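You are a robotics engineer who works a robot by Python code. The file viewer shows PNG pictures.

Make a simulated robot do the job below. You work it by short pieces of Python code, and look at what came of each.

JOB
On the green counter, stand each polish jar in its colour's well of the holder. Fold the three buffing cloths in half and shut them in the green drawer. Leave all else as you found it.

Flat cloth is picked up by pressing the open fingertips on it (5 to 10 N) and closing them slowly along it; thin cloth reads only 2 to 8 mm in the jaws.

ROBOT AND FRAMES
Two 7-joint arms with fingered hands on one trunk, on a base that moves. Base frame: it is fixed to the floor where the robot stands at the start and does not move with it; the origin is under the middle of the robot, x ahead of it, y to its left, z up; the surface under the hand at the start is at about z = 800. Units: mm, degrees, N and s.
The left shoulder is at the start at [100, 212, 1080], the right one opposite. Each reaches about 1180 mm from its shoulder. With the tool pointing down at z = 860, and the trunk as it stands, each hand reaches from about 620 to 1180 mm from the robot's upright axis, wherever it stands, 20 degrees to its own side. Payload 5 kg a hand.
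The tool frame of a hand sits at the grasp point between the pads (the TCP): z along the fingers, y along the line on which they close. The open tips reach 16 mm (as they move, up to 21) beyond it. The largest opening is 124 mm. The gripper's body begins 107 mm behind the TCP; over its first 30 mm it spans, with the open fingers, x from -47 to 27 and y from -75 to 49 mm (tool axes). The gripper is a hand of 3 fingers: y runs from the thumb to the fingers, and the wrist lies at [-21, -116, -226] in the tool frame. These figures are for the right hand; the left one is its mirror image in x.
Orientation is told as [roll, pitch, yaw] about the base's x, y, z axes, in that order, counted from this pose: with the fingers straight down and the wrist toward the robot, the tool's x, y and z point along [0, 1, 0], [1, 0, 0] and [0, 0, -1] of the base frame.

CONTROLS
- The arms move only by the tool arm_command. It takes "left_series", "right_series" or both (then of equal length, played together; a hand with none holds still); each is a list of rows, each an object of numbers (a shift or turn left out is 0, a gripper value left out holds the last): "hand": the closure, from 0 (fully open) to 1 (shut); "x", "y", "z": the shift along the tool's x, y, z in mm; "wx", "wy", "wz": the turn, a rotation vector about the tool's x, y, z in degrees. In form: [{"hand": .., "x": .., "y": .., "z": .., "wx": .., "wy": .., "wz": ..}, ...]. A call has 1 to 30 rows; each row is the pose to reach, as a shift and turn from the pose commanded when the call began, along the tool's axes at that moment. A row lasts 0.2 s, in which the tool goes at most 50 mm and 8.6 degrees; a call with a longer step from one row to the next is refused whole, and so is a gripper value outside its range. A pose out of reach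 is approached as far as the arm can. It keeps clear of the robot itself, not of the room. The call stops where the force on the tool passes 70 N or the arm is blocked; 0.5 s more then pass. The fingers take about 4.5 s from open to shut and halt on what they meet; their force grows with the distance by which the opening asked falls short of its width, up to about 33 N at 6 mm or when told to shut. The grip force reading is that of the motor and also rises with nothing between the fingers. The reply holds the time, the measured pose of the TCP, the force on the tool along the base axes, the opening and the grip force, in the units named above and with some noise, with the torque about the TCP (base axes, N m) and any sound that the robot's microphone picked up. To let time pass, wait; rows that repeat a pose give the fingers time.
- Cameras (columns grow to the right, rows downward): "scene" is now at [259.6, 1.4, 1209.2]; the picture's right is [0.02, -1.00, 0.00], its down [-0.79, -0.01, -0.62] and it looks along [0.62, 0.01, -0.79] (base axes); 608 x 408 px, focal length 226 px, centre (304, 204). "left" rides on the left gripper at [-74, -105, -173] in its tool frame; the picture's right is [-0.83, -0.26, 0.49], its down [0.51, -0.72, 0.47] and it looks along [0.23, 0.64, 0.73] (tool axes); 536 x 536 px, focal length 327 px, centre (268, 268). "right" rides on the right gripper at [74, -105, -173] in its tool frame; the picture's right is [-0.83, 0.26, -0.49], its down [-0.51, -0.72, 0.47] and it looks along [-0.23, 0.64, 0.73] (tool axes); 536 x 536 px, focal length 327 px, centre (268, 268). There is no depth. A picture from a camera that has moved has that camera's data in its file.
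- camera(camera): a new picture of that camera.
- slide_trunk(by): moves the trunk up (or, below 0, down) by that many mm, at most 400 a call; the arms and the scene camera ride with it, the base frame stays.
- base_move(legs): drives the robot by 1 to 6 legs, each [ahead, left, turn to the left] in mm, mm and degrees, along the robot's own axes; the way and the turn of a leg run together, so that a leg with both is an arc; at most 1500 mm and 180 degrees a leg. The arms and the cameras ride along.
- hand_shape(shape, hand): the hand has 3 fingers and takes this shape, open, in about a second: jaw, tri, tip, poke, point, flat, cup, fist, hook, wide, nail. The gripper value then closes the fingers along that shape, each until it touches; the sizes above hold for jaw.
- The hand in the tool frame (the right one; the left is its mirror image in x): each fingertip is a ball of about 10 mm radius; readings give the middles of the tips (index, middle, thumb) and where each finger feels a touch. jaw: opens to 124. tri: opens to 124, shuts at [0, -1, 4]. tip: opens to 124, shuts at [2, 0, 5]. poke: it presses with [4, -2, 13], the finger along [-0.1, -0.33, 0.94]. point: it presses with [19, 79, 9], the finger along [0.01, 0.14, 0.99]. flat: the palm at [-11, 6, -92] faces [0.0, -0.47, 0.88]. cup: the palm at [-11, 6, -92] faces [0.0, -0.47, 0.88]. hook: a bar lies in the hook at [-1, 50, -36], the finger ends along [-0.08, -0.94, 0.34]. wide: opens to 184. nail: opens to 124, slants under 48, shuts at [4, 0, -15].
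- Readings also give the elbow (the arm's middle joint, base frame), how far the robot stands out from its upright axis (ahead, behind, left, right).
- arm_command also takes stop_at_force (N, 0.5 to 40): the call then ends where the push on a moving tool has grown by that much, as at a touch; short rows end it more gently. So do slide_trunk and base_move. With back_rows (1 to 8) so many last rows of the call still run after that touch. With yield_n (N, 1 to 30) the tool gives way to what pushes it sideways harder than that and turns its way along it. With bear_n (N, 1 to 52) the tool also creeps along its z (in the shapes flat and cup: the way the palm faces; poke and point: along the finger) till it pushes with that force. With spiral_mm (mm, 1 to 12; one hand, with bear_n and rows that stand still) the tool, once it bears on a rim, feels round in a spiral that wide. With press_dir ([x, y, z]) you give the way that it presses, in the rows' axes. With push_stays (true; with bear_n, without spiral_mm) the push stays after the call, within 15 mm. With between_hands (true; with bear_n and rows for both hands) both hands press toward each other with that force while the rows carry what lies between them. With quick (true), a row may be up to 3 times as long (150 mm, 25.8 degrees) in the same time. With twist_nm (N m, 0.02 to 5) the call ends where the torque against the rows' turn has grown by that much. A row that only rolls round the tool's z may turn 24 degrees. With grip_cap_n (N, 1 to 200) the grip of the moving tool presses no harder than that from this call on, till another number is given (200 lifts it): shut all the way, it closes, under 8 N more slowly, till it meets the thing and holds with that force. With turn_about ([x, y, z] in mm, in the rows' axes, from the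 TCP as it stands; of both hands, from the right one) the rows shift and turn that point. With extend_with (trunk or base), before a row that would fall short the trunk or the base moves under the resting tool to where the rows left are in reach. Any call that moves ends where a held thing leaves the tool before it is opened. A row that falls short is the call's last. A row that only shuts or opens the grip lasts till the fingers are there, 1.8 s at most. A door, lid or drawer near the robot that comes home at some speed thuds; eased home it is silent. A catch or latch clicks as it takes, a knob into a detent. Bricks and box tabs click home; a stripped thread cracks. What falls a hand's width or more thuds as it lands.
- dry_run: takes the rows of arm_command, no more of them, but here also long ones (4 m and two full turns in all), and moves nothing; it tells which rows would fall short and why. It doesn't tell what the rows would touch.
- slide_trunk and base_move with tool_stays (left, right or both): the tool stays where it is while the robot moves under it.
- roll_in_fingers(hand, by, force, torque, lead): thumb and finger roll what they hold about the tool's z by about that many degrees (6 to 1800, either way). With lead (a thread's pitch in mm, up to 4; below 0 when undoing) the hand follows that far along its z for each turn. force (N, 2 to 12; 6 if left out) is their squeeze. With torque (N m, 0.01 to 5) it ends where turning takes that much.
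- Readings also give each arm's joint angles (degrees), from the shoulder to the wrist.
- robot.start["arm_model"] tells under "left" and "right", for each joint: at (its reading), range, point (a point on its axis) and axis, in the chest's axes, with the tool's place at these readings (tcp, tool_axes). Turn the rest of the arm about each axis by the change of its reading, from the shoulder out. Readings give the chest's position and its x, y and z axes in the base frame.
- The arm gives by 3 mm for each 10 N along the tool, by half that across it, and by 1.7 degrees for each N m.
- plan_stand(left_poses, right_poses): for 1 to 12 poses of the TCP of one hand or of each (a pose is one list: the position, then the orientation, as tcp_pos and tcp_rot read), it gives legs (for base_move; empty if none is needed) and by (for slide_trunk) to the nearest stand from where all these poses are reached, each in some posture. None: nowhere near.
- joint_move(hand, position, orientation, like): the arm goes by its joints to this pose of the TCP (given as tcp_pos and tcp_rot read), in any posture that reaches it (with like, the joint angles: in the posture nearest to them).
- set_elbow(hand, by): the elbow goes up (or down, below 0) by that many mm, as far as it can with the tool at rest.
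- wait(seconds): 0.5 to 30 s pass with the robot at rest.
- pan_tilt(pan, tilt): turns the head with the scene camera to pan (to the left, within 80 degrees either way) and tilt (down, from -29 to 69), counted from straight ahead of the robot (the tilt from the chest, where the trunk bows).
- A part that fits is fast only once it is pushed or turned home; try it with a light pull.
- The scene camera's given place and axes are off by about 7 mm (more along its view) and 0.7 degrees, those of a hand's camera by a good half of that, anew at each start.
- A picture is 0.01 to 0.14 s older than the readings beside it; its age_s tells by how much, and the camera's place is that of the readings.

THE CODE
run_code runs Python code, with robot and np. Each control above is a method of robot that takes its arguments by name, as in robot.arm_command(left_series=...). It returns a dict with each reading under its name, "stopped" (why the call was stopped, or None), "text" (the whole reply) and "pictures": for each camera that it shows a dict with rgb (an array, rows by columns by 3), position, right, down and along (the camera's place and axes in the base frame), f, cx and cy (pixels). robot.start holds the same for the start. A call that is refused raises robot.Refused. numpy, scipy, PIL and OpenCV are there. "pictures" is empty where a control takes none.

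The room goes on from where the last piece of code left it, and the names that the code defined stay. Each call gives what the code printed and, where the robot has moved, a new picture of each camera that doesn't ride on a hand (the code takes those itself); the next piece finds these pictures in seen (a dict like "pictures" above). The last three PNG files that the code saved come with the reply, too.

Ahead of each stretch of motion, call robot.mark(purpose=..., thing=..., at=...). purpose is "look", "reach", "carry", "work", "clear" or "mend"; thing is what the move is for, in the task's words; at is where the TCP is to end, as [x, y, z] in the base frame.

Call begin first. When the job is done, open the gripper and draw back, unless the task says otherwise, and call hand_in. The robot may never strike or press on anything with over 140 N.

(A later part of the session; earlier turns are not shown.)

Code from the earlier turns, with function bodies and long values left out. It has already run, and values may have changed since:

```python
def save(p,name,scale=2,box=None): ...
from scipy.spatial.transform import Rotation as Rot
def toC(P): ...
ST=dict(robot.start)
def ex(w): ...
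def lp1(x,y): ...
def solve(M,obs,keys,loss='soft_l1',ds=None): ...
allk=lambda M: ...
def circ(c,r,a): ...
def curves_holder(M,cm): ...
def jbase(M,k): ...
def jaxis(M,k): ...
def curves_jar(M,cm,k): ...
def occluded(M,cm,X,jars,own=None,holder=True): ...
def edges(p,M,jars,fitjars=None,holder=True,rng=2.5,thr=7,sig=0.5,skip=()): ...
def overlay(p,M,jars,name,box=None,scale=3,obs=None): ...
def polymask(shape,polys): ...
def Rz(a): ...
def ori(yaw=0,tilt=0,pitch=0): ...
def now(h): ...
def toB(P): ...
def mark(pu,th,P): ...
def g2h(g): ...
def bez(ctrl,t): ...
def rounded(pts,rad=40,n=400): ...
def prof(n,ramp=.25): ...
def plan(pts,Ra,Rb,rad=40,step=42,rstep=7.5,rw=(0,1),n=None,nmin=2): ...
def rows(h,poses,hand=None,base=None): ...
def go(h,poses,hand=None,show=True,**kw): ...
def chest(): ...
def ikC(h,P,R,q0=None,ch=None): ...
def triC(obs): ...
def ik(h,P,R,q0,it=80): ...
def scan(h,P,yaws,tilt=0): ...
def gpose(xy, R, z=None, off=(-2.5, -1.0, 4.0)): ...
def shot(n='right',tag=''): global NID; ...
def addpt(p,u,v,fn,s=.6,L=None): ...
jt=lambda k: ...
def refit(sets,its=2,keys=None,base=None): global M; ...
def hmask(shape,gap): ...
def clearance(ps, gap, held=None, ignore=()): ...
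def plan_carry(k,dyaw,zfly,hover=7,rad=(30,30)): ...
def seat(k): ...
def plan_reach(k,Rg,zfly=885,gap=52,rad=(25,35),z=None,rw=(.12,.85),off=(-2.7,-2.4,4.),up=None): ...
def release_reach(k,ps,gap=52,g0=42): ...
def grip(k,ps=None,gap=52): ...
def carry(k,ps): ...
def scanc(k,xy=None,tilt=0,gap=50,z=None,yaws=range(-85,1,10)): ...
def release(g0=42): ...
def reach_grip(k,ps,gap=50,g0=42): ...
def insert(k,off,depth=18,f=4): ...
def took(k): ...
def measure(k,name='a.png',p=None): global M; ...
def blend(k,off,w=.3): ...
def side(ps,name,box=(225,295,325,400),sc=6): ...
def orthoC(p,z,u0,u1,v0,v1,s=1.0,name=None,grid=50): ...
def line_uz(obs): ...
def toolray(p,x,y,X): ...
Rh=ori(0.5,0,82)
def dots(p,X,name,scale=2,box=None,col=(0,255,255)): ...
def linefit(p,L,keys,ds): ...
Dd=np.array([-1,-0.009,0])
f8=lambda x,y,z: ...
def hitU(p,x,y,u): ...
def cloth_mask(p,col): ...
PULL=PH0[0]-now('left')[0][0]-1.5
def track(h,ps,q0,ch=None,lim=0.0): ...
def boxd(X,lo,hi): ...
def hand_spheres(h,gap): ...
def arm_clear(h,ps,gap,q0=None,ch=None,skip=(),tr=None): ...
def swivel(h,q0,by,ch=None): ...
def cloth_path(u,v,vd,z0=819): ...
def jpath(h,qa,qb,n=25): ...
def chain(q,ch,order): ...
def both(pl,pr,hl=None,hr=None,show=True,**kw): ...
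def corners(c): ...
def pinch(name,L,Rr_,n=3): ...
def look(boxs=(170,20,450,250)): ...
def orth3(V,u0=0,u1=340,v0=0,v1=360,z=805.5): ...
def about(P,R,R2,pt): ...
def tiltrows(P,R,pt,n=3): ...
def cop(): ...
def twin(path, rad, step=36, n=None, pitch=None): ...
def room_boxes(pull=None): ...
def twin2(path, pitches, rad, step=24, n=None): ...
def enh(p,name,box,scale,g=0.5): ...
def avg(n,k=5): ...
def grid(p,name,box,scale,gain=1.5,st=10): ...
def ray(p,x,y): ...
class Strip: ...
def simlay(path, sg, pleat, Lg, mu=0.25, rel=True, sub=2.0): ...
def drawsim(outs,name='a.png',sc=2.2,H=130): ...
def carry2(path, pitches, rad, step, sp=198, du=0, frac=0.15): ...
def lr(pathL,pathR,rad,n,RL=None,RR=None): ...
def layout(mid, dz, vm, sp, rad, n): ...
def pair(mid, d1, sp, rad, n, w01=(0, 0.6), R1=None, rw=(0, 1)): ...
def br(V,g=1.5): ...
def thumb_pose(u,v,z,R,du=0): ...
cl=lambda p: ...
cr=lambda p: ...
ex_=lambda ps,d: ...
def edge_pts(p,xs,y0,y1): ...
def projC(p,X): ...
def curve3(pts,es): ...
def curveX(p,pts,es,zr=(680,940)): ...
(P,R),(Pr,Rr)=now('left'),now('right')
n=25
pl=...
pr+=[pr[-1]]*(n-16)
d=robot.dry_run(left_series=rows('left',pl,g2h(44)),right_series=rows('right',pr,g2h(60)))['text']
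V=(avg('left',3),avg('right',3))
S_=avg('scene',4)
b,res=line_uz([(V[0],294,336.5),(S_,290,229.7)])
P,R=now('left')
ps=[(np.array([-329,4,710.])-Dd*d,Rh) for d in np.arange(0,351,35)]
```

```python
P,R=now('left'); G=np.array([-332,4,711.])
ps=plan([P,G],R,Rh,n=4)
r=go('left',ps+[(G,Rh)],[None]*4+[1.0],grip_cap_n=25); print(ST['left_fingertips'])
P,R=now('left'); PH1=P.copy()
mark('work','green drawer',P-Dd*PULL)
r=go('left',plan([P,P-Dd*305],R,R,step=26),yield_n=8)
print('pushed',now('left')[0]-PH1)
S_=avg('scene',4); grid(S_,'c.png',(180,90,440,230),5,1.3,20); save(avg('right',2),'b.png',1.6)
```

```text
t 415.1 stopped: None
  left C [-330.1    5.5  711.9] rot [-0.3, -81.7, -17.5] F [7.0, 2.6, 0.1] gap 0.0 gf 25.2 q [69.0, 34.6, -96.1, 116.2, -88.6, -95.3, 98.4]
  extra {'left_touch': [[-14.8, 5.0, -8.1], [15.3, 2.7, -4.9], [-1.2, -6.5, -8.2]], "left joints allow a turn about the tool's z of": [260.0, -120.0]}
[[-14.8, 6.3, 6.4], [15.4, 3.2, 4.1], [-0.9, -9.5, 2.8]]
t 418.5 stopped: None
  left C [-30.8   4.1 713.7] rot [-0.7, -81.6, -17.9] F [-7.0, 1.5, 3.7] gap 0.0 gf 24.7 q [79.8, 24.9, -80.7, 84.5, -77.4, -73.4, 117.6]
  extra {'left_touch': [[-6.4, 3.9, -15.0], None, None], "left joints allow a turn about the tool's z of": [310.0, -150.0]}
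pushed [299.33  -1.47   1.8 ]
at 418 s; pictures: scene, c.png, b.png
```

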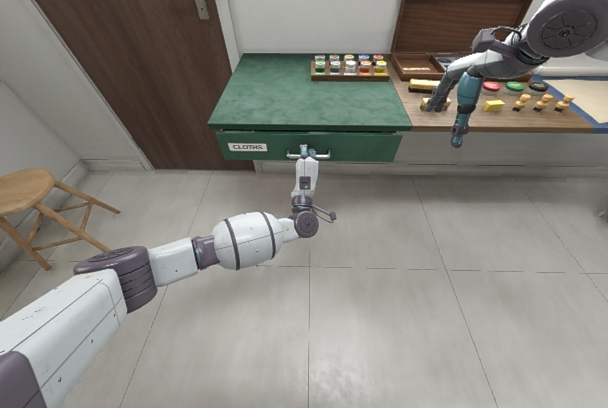

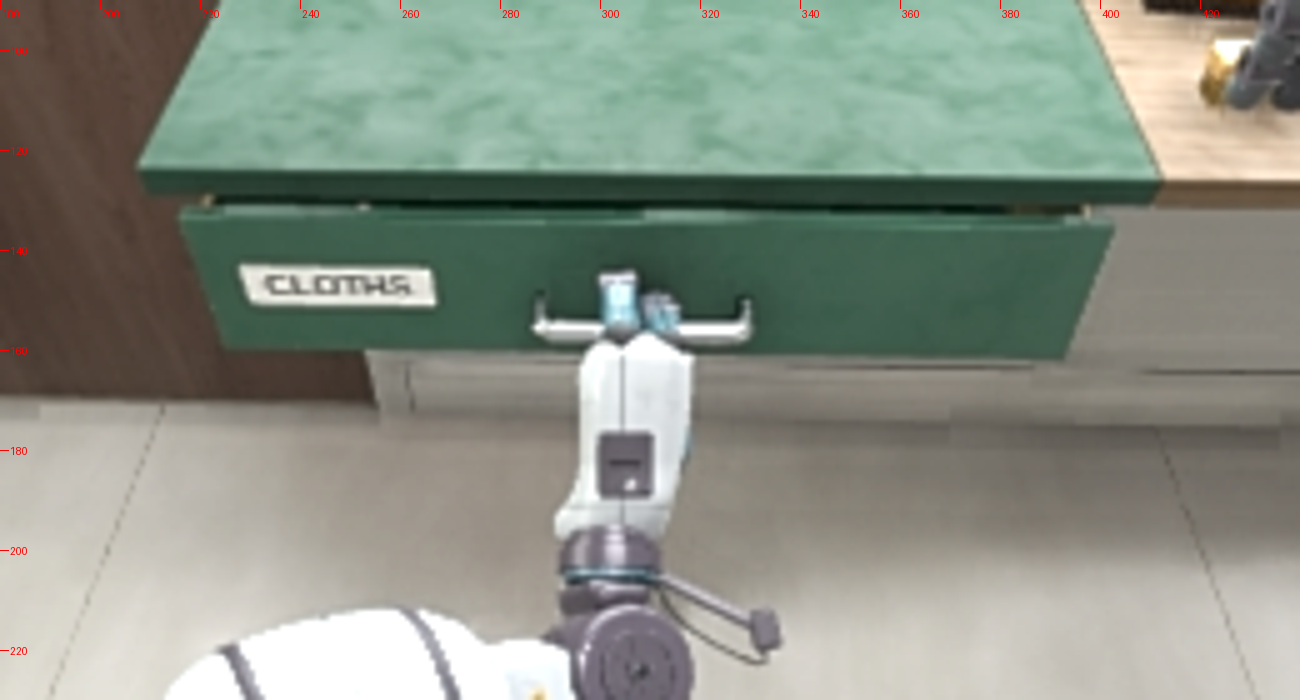

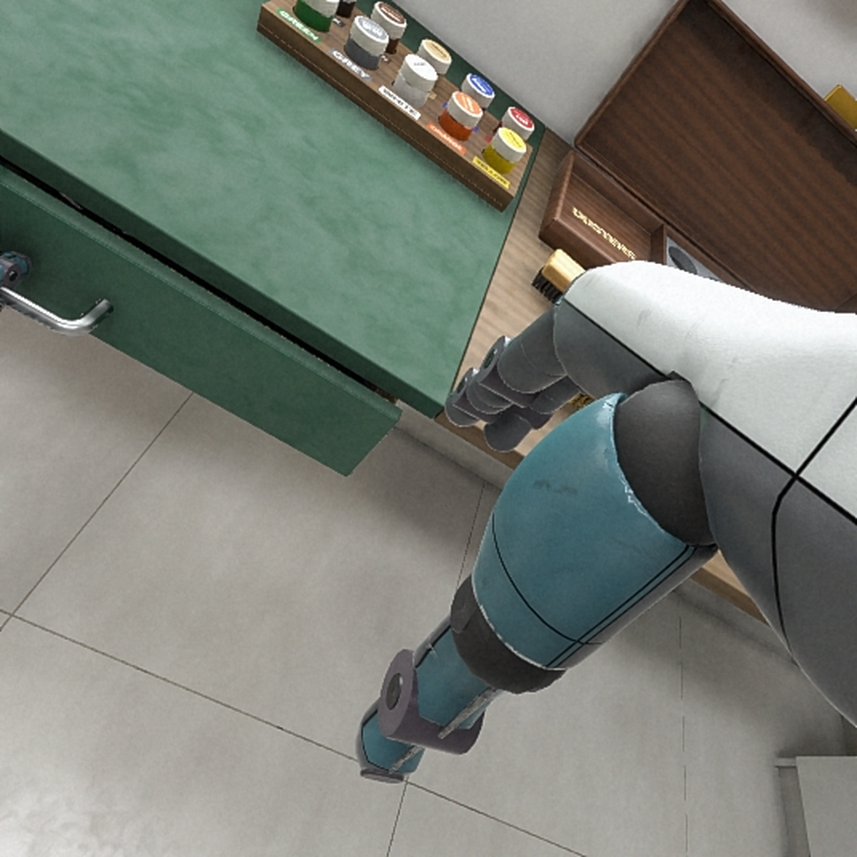

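```python
print(ST['left_fingertips'],ST['left_ft_force'],ST['left_torque'])
L_,R_=avg('left',3),avg('right',3)
save(L_,'a.png',1.8); grid(R_,'b.png',(0,110,130,230),8,1.6); grid(S_,'c.png',(275,120,345,180),14,1.3,5)
```

```text
[[-4.8, 4.4, 4.9], [16.7, -0.6, 1.9], [2.2, -7.5, 1.7]] [-7.0, 1.5, 3.7] [0.06, 0.13, -0.29]
at 418 s; pictures: a.png, b.png, c.png
```

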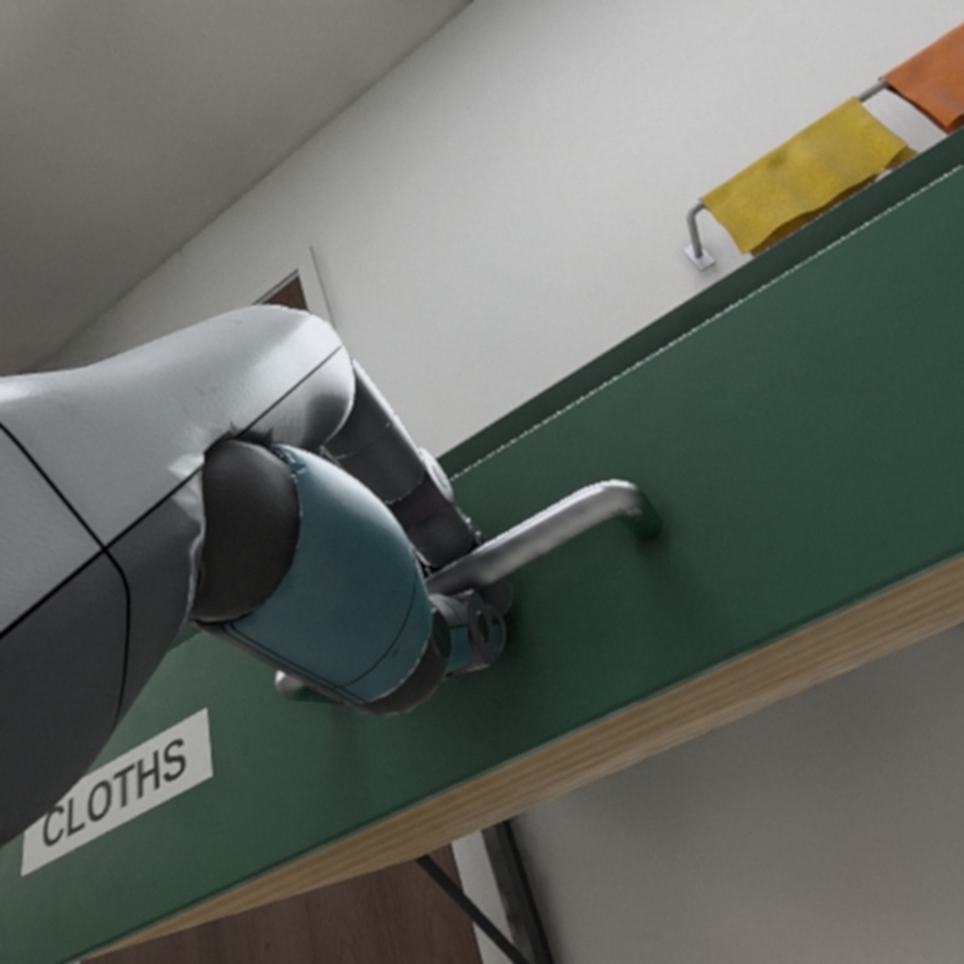

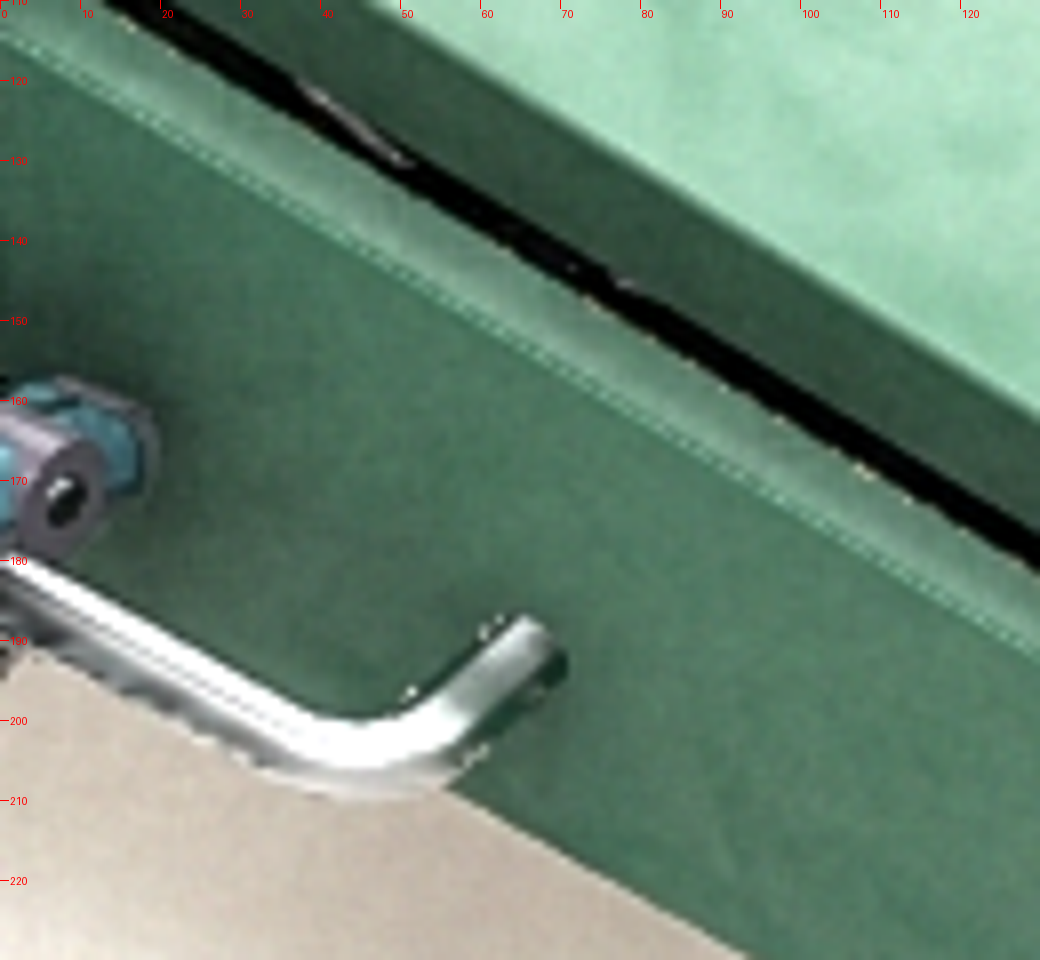

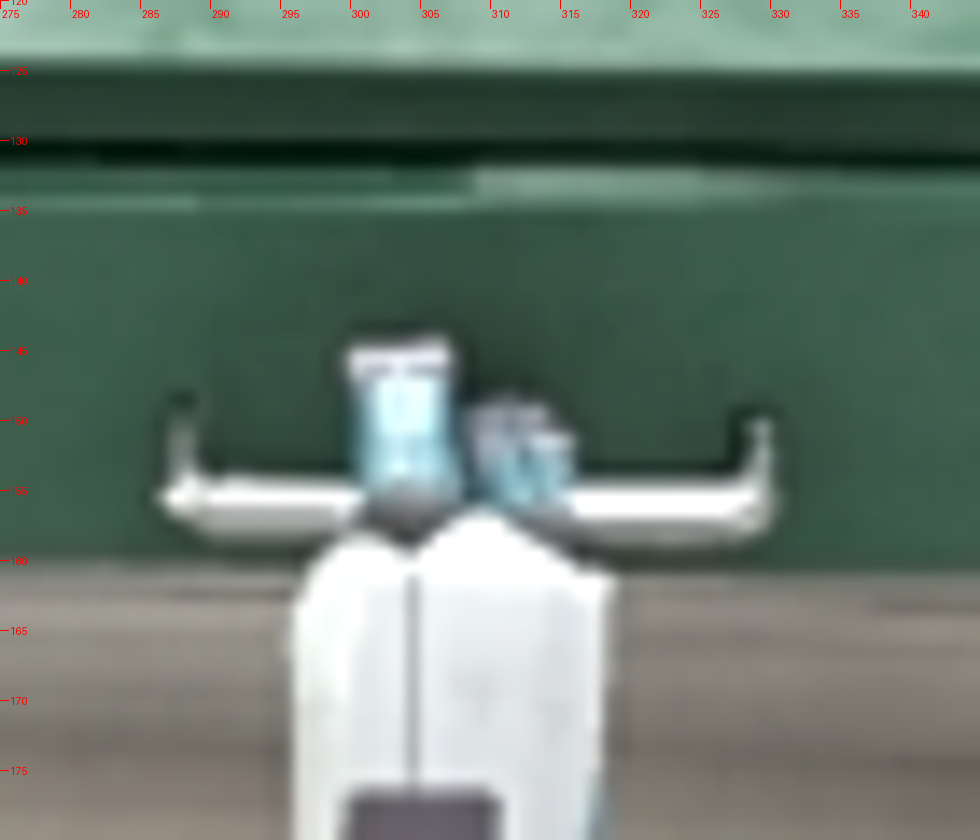

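```python
P,R=now('left')
print('bar',line_uz([(L_,300,297),(S_,320,156)]),line_uz([(R_,20,192.5),(S_,320,156)]))
print('panel top front',line_uz([(R_,60,151.5),(S_,320,134.7)]),line_uz([(L_,400,175.5),(S_,320,134.7)]))
print('slab lower edge',line_uz([(R_,60,136),(S_,320,130.6)]))
for u in (-45,-55,-65,-75):
    X=hitU(S_,303.5,144.3,u); print(np.round(X,1),np.round(R.T@(X-P),1))
grid(R_,'b.png',(0,60,120,200),7,1.6)
```

```text
bar (array([-45.03, 714.21]), array([-0., -0.])) (array([-55.45, 722.88]), array([0., 0.]))
panel top front (array([-22.79, 782.61]), array([-0., -0.])) (array([-10.16, 773.86]), array([-0.,  0.]))
slab lower edge (array([ -9.64, 788.86]), array([-0.,  0.]))
[-45.   27.5 760.8] [ 23.4  44.6 -20.9]
[-55.   27.1 768.4] [ 23.   50.6 -31.9]
[-65.   26.6 775.9] [ 22.6  56.6 -42.9]
[-75.   26.2 783.5] [ 22.2  62.6 -53.9]
at 418 s; pictures: b.png
```

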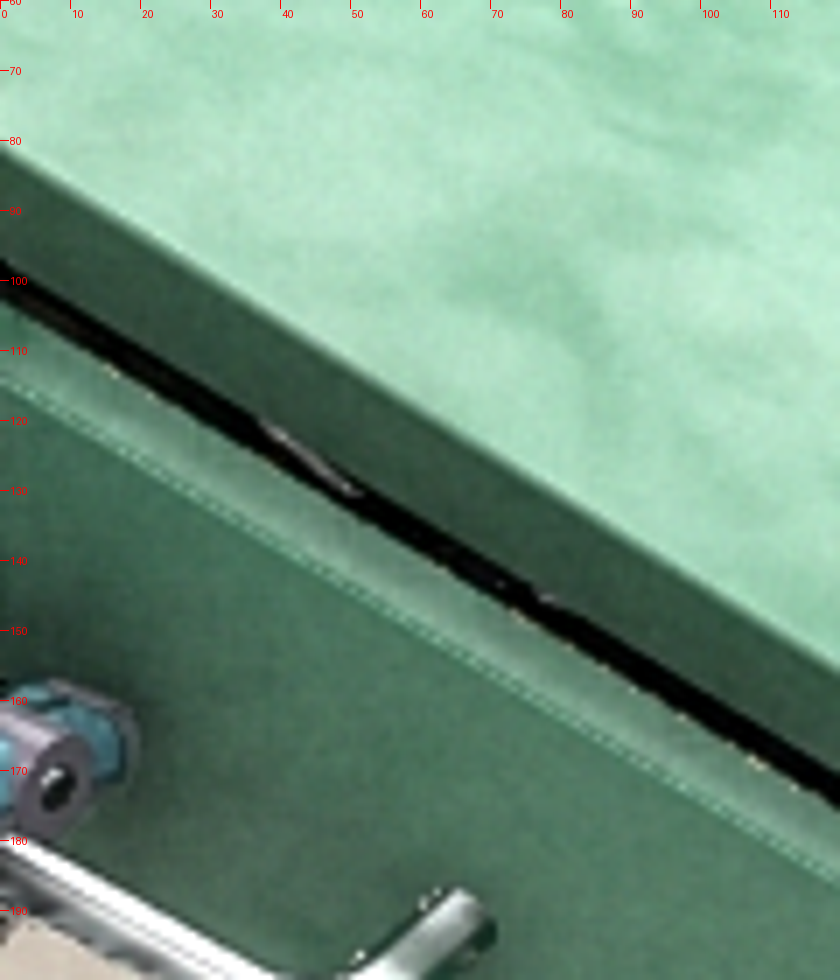

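```python
P,R=now('left')
r=go('left',[(P-Dd*d,R) for d in np.arange(5,61,5)],stop_at_force=9)
print(r['text'])
L_,R_,S_=avg('left',3),avg('right',3),avg('scene',4)
save(L_,'a.png',1.6); save(R_,'b.png',1.6); grid(S_,'c.png',(180,90,440,230),5,1.3,20)
```

```text
t 421.2 stopped: stopped in row 11 (left hand): the force on the tool changed by as much as was asked; the commanded pose now lies on the row's line, as far along as the tool got
  left C [ 16.    5.7 714.3] rot [-1.5, -81.6, -17.1] F [-2.6, 2.0, 2.2] gap 0.0 gf 25.1 q [82.2, 22.2, -80.2, 77.3, -77.1, -70.6, 121.6]
  extra {'left_touch': [[-8.1, 3.6, -16.0], None, None], "left joints allow a turn about the tool's z of": [310.0, -140.0], 'heard': 'thud', 'stopped in row 11 (left hand)': "the force on the tool changed by as much as was asked; the commanded pose now lies on the row's line, as far along as the tool got"}
clock: 421.2
left_tcp_pos: [459.4, 40.5, 714.3]
left_tcp_rot: [-1.5, -81.6, -17.1]
left_ft_force: [-2.6, 2.0, 2.2]
left_torque: [-0.04, 0.0, -0.1]
left_finger_gap: 0.0
left_finger_force: 25.1
left_shape: jaw
left_fingertips: [[-6.8, 3.8, 5.0], [16.7, -0.6, 1.9], [2.2, -7.5, 1.7]]
left_touch: [[-8.1, 3.6, -16.0], -, -]
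left_joint angles: [82.2, 22.2, -80.2, 77.3, -77.1, -70.6, 121.6]
left_elbow: [105.9, 535.2, 774.9]
right_tcp_pos: [184.2, -188.6, 920.4]
right_tcp_rot: [-0.4, 0.8, -18.2]
right_ft_force: [0.3, -0.2, 0.3]
right_torque: [0.05, 0.05, 0.03]
right_finger_gap: 123.5
right_finger_force: 0.1
right_shape: jaw
right_fingertips: [[9.1, 71.1, 3.4], [-15.8, 71.4, 5.0], [0.2, -71.9, 1.8]]
right_joint angles: [136.0, 67.2, -93.9, 117.6, -113.1, 70.5, -125.6]
right_elbow: [-321.0, -376.0, 1122.0]
left joints allow a turn about the tool's z of: [310.0, -140.0]
trunk travel left (down, up): [-275.0, 288.0]
robot x, y, heading: [-413.9, 327.7, -18.3]
stands out: [940.0, 300.0, 450.0, 720.0]
chest position: [-339.8, 303.5, 1098.5]
chest axes: [[0.7667, -0.2549, -0.5892], [0.3154, 0.949, -0.0001], [0.5591, -0.1857, 0.808]]
head pan, tilt: [1.0, 52.0]
heard: thud
stopped in row 11 (left hand): the force on the tool changed by as much as was asked; the commanded pose now lies on the row's line, as far along as the tool got
at 421 s; pictures: scene, a.png, b.png, c.png
```

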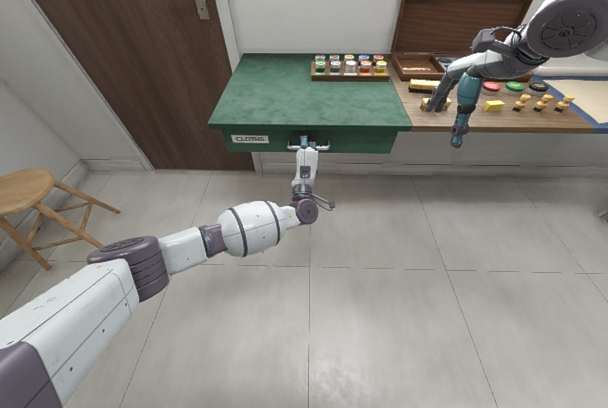

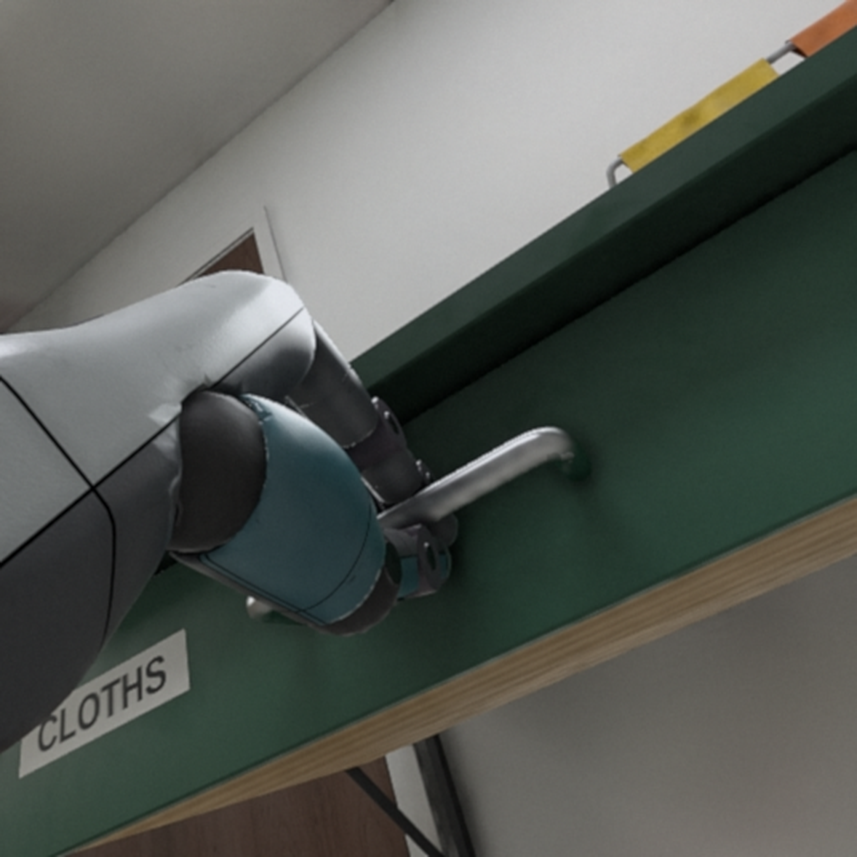

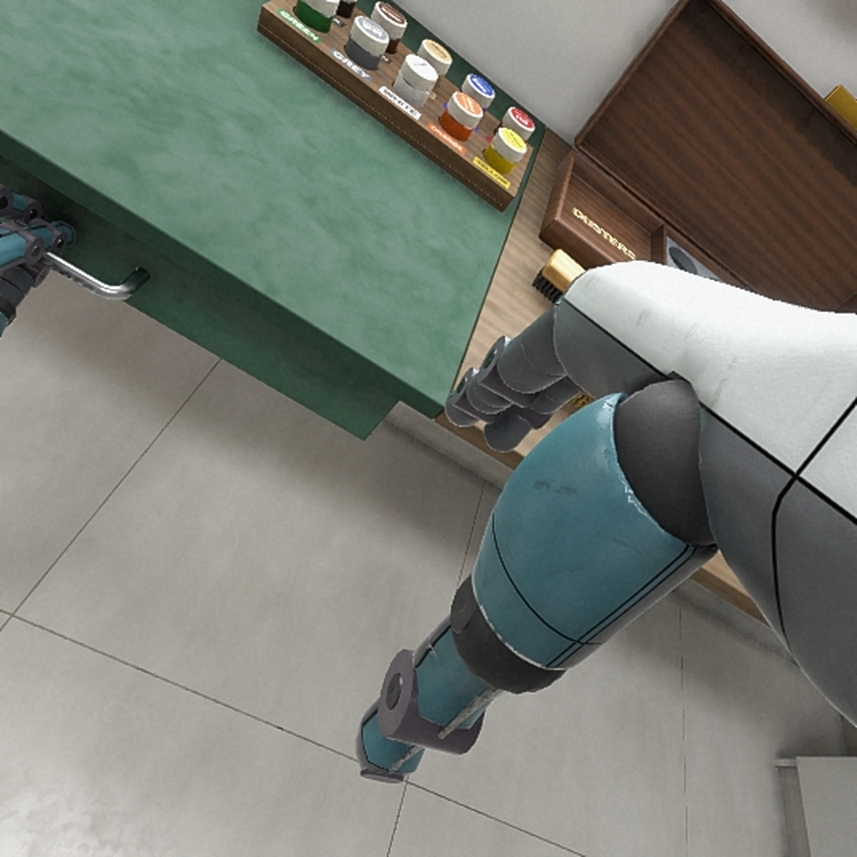

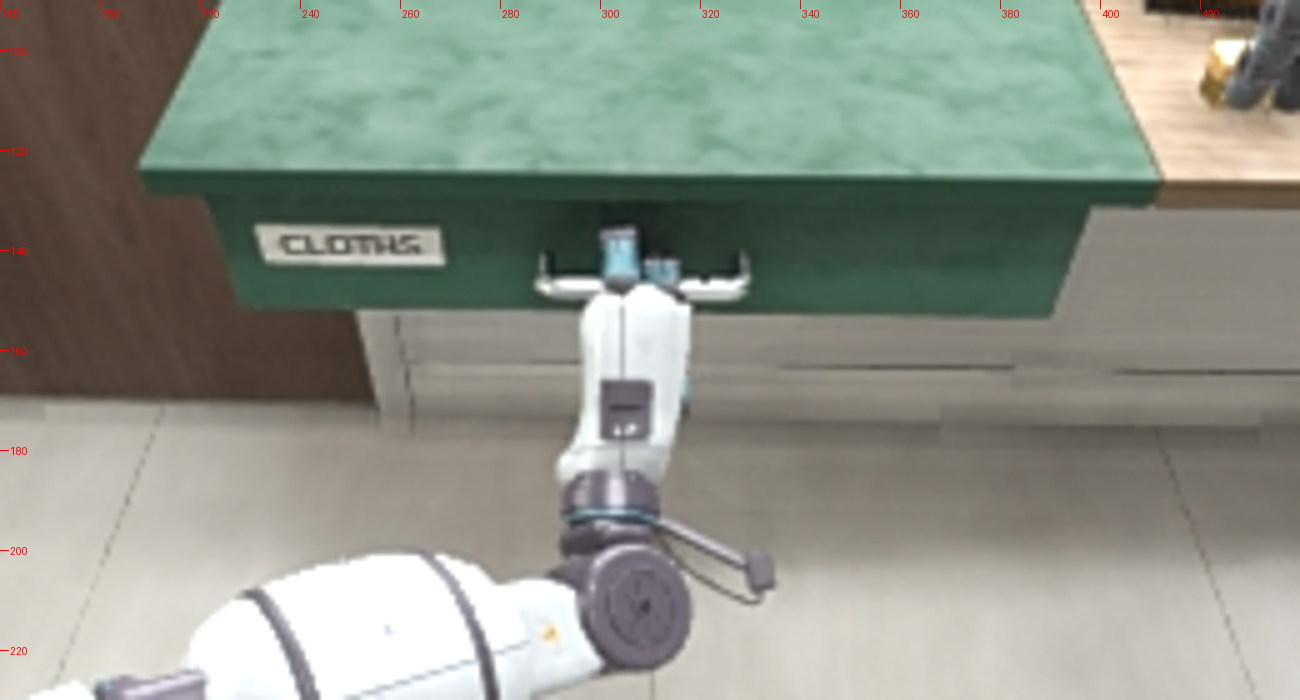

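```python
print('bar',line_uz([(L_,301,297),(S_,320,147.5)]))
P,R=now('left')
mark('clear','green drawer',np.array([-190,60,740.]))
pl=[(P+Dd*1.0,R),(P+Dd*2.5,R)]
r=go('left',[(P,R)],g2h(40)); print(ST['left_fingertips'])
if ST['left_finger_gap']>32:
    P,R=now('left')
    pl=plan([P,P+Dd*85+[0,0,-1],np.array([-190,60,740.])],R,R,rad=40,n=11)
    r=go('left',pl,[None]*4+[0.0]*7)
    print(ST['left_fingertips'])
    L_,R_,S_=avg('left',3),avg('right',4),avg('scene',6)
    save(L_,'a.png',1.6); grid(R_,'b.png',(140,0,400,160),5,1.1,20); grid(S_,'c.png',(180,30,440,200),5,1.2,20)
```

```text
bar (array([  0.72, 714.55]), array([-0.,  0.]))
t 423.2 stopped: None
  left C [ 12.9   4.9 713.5] rot [-2.1, -82.2, -16.2] F [-11.2, 5.0, -0.7] gap 47.9 gf 0.1 q [81.9, 22.0, -80.2, 77.0, -77.7, -71.5, 121.7]
  extra {'left_mean force': [-6.0, 2.6, -0.6], 'left_touch': [[-14.7, 39.0, 14.4], [10.2, 28.6, 16.0], None], 'right_mean force': [0.38, -0.31, 0.04], "left joints allow a turn about the tool's z of": [310.0, -140.0]}
[[-9.6, 37.5, 3.8], [14.7, 31.9, 5.4], [0.7, -31.5, 2.2]]
t 425.9 stopped: None
  left C [-186.1   60.2  740.6] rot [-2.1, -81.6, -16.0] F [-1.0, 0.3, -1.0] gap 118.6 gf 0.0 q [71.8, 38.5, -82.3, 109.6, -80.6, -81.0, 107.9]
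  extra {"left joints allow a turn about the tool's z of": [270.0, -170.0]}
[[-8.5, 71.4, 3.6], [15.7, 70.3, 4.3], [0.5, -72.7, 1.8]]
at 426 s; pictures: scene, a.png, b.png, c.png
```

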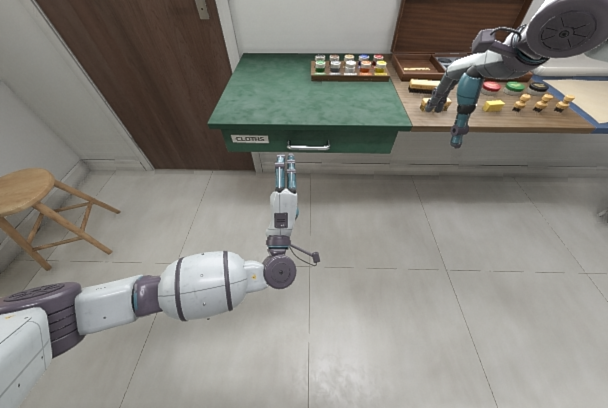

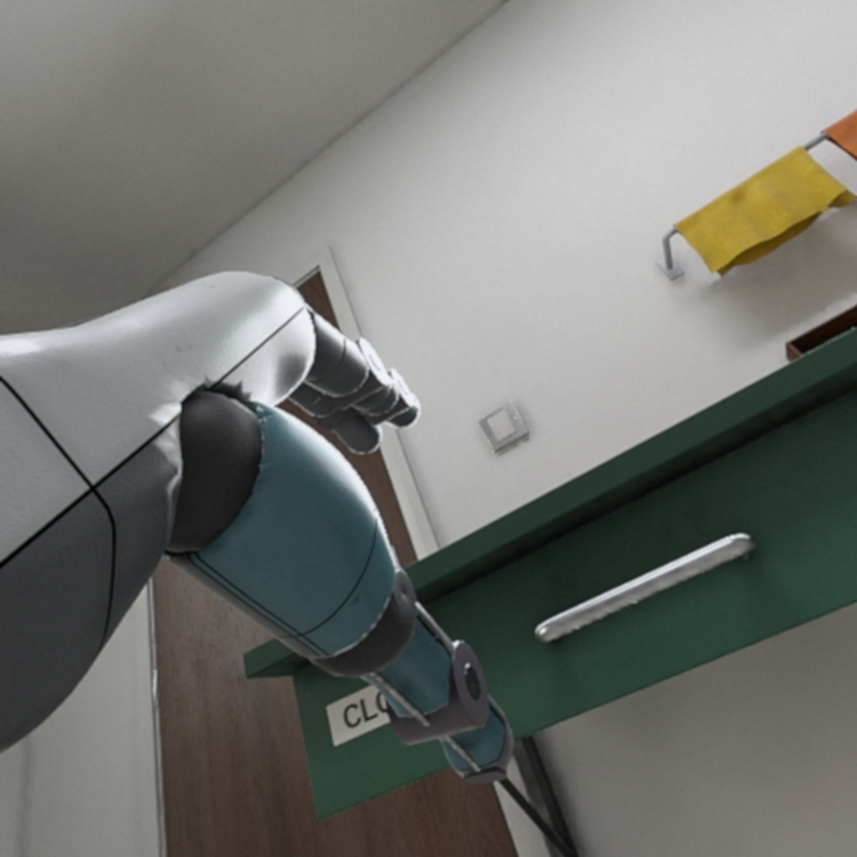

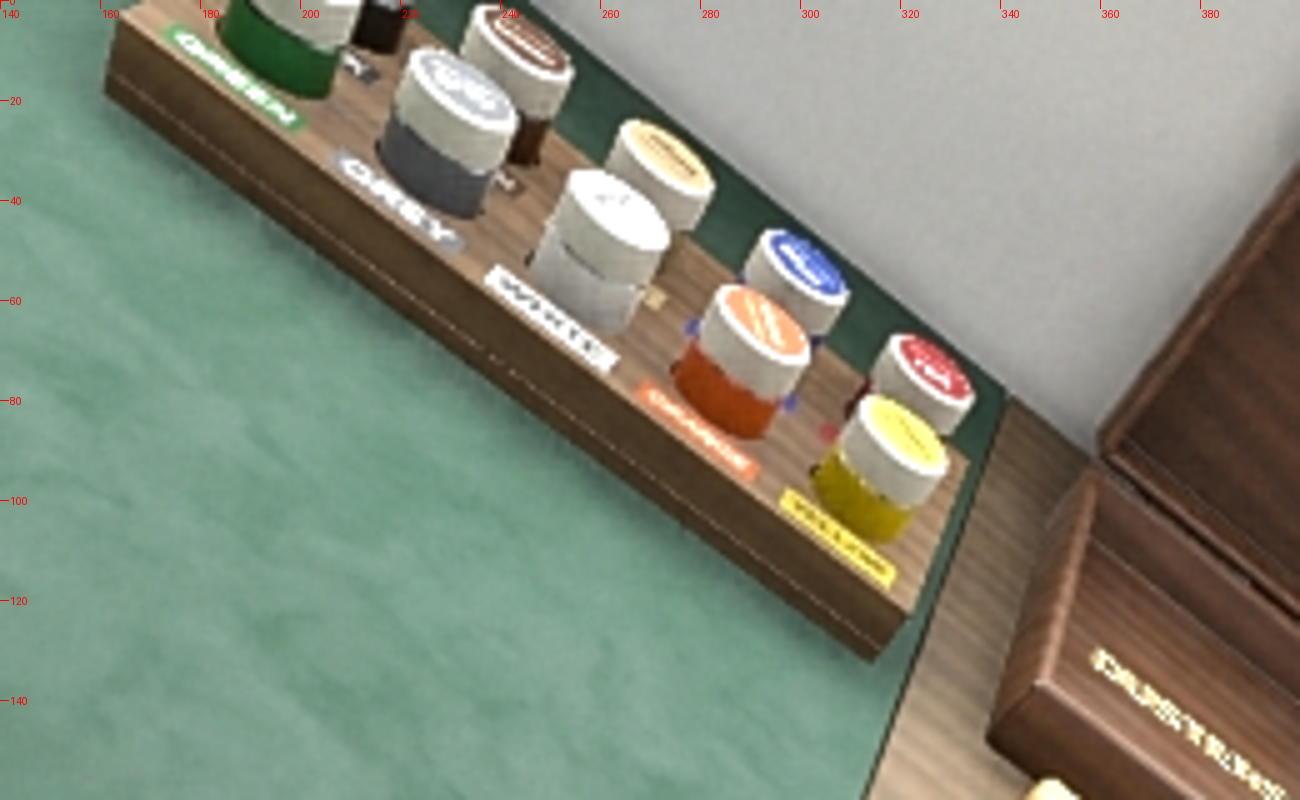

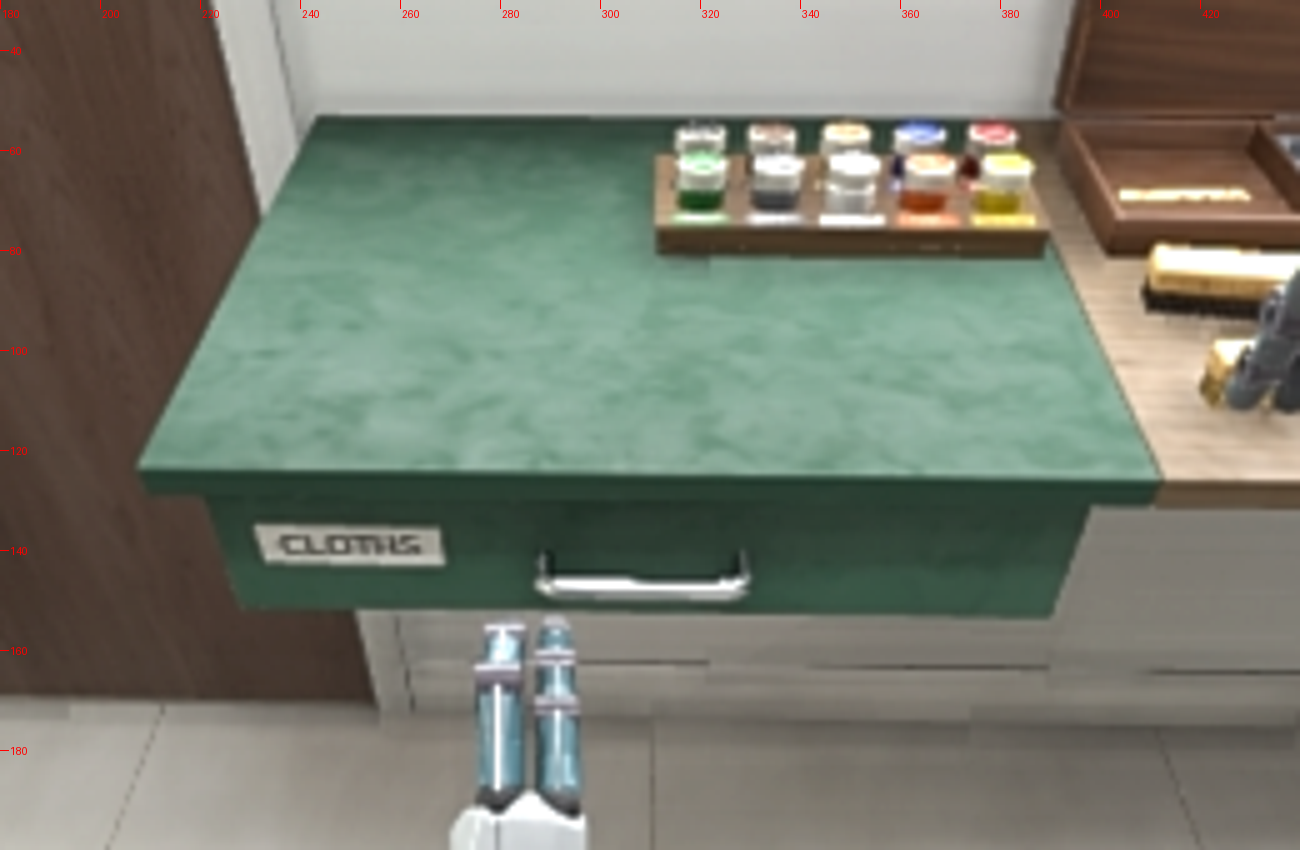

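```python
save(robot.start['pictures']['scene'],'a.png',2.2); save(avg('scene',5),'b.png',2.2)
print(line_uz([(L_,400,366.5),(S_,320,147.5)]),now('left')[0],now('right')[0],ST['left_finger_gap'],ST['right_finger_gap'])
```

```text
(array([  2.71, 712.93]), array([-0., -0.])) [-186.13   60.19  740.6 ] [-169.76 -300.36  920.1 ] 118.6 123.5
at 426 s; pictures: a.png, b.png
```

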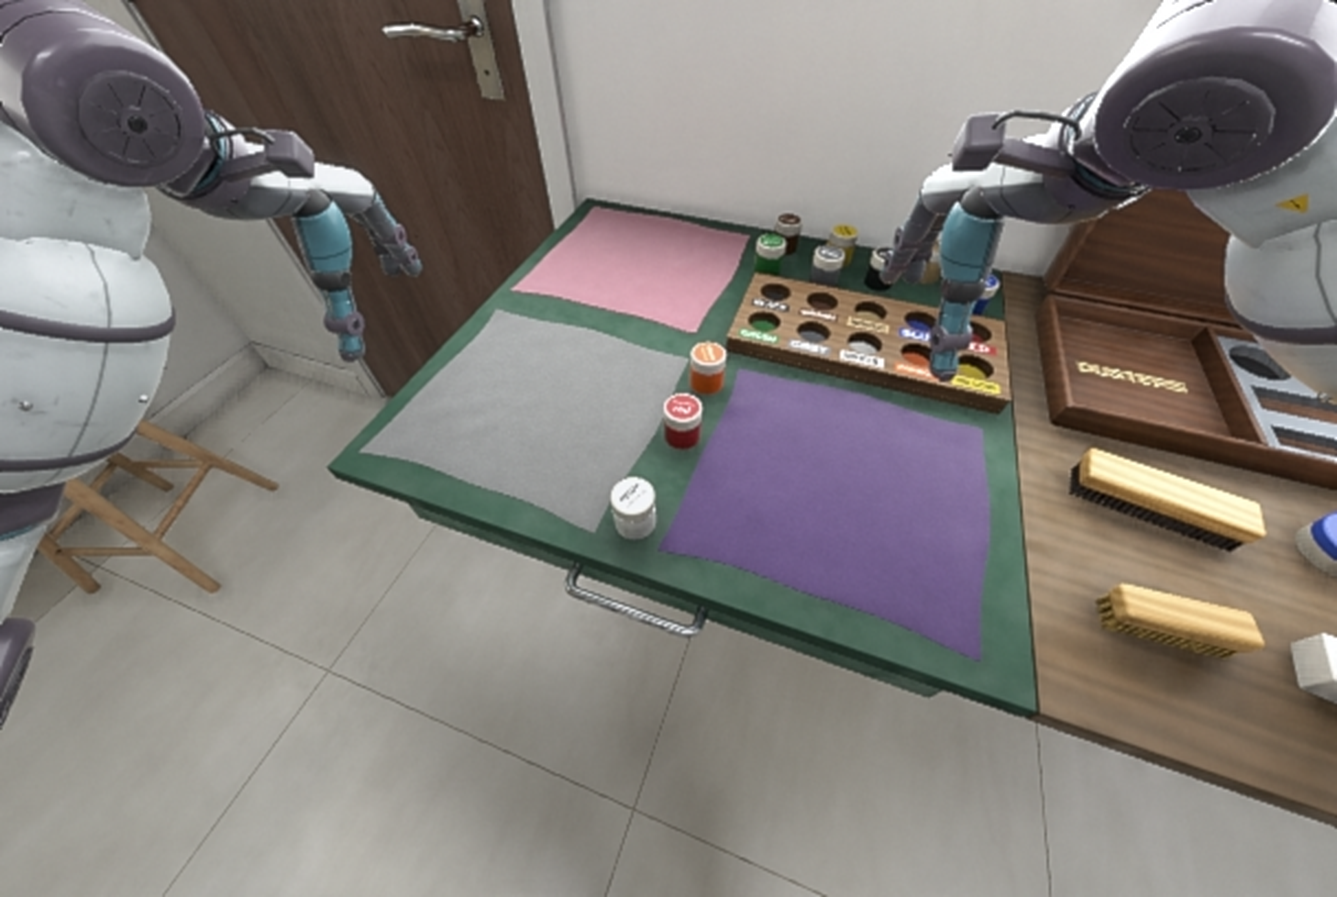

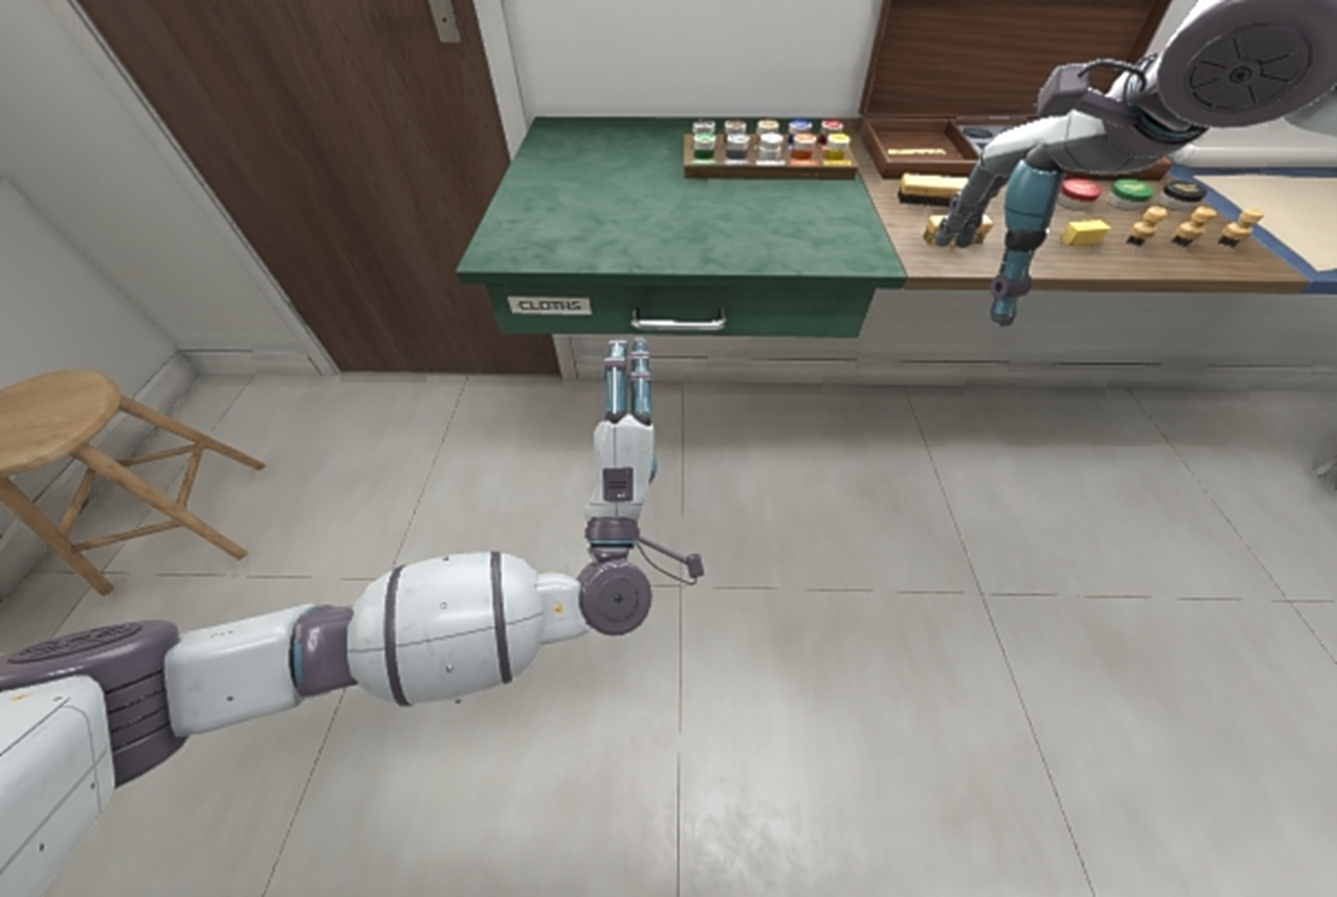

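Request:
hand_in()

```text
Handed in.
```

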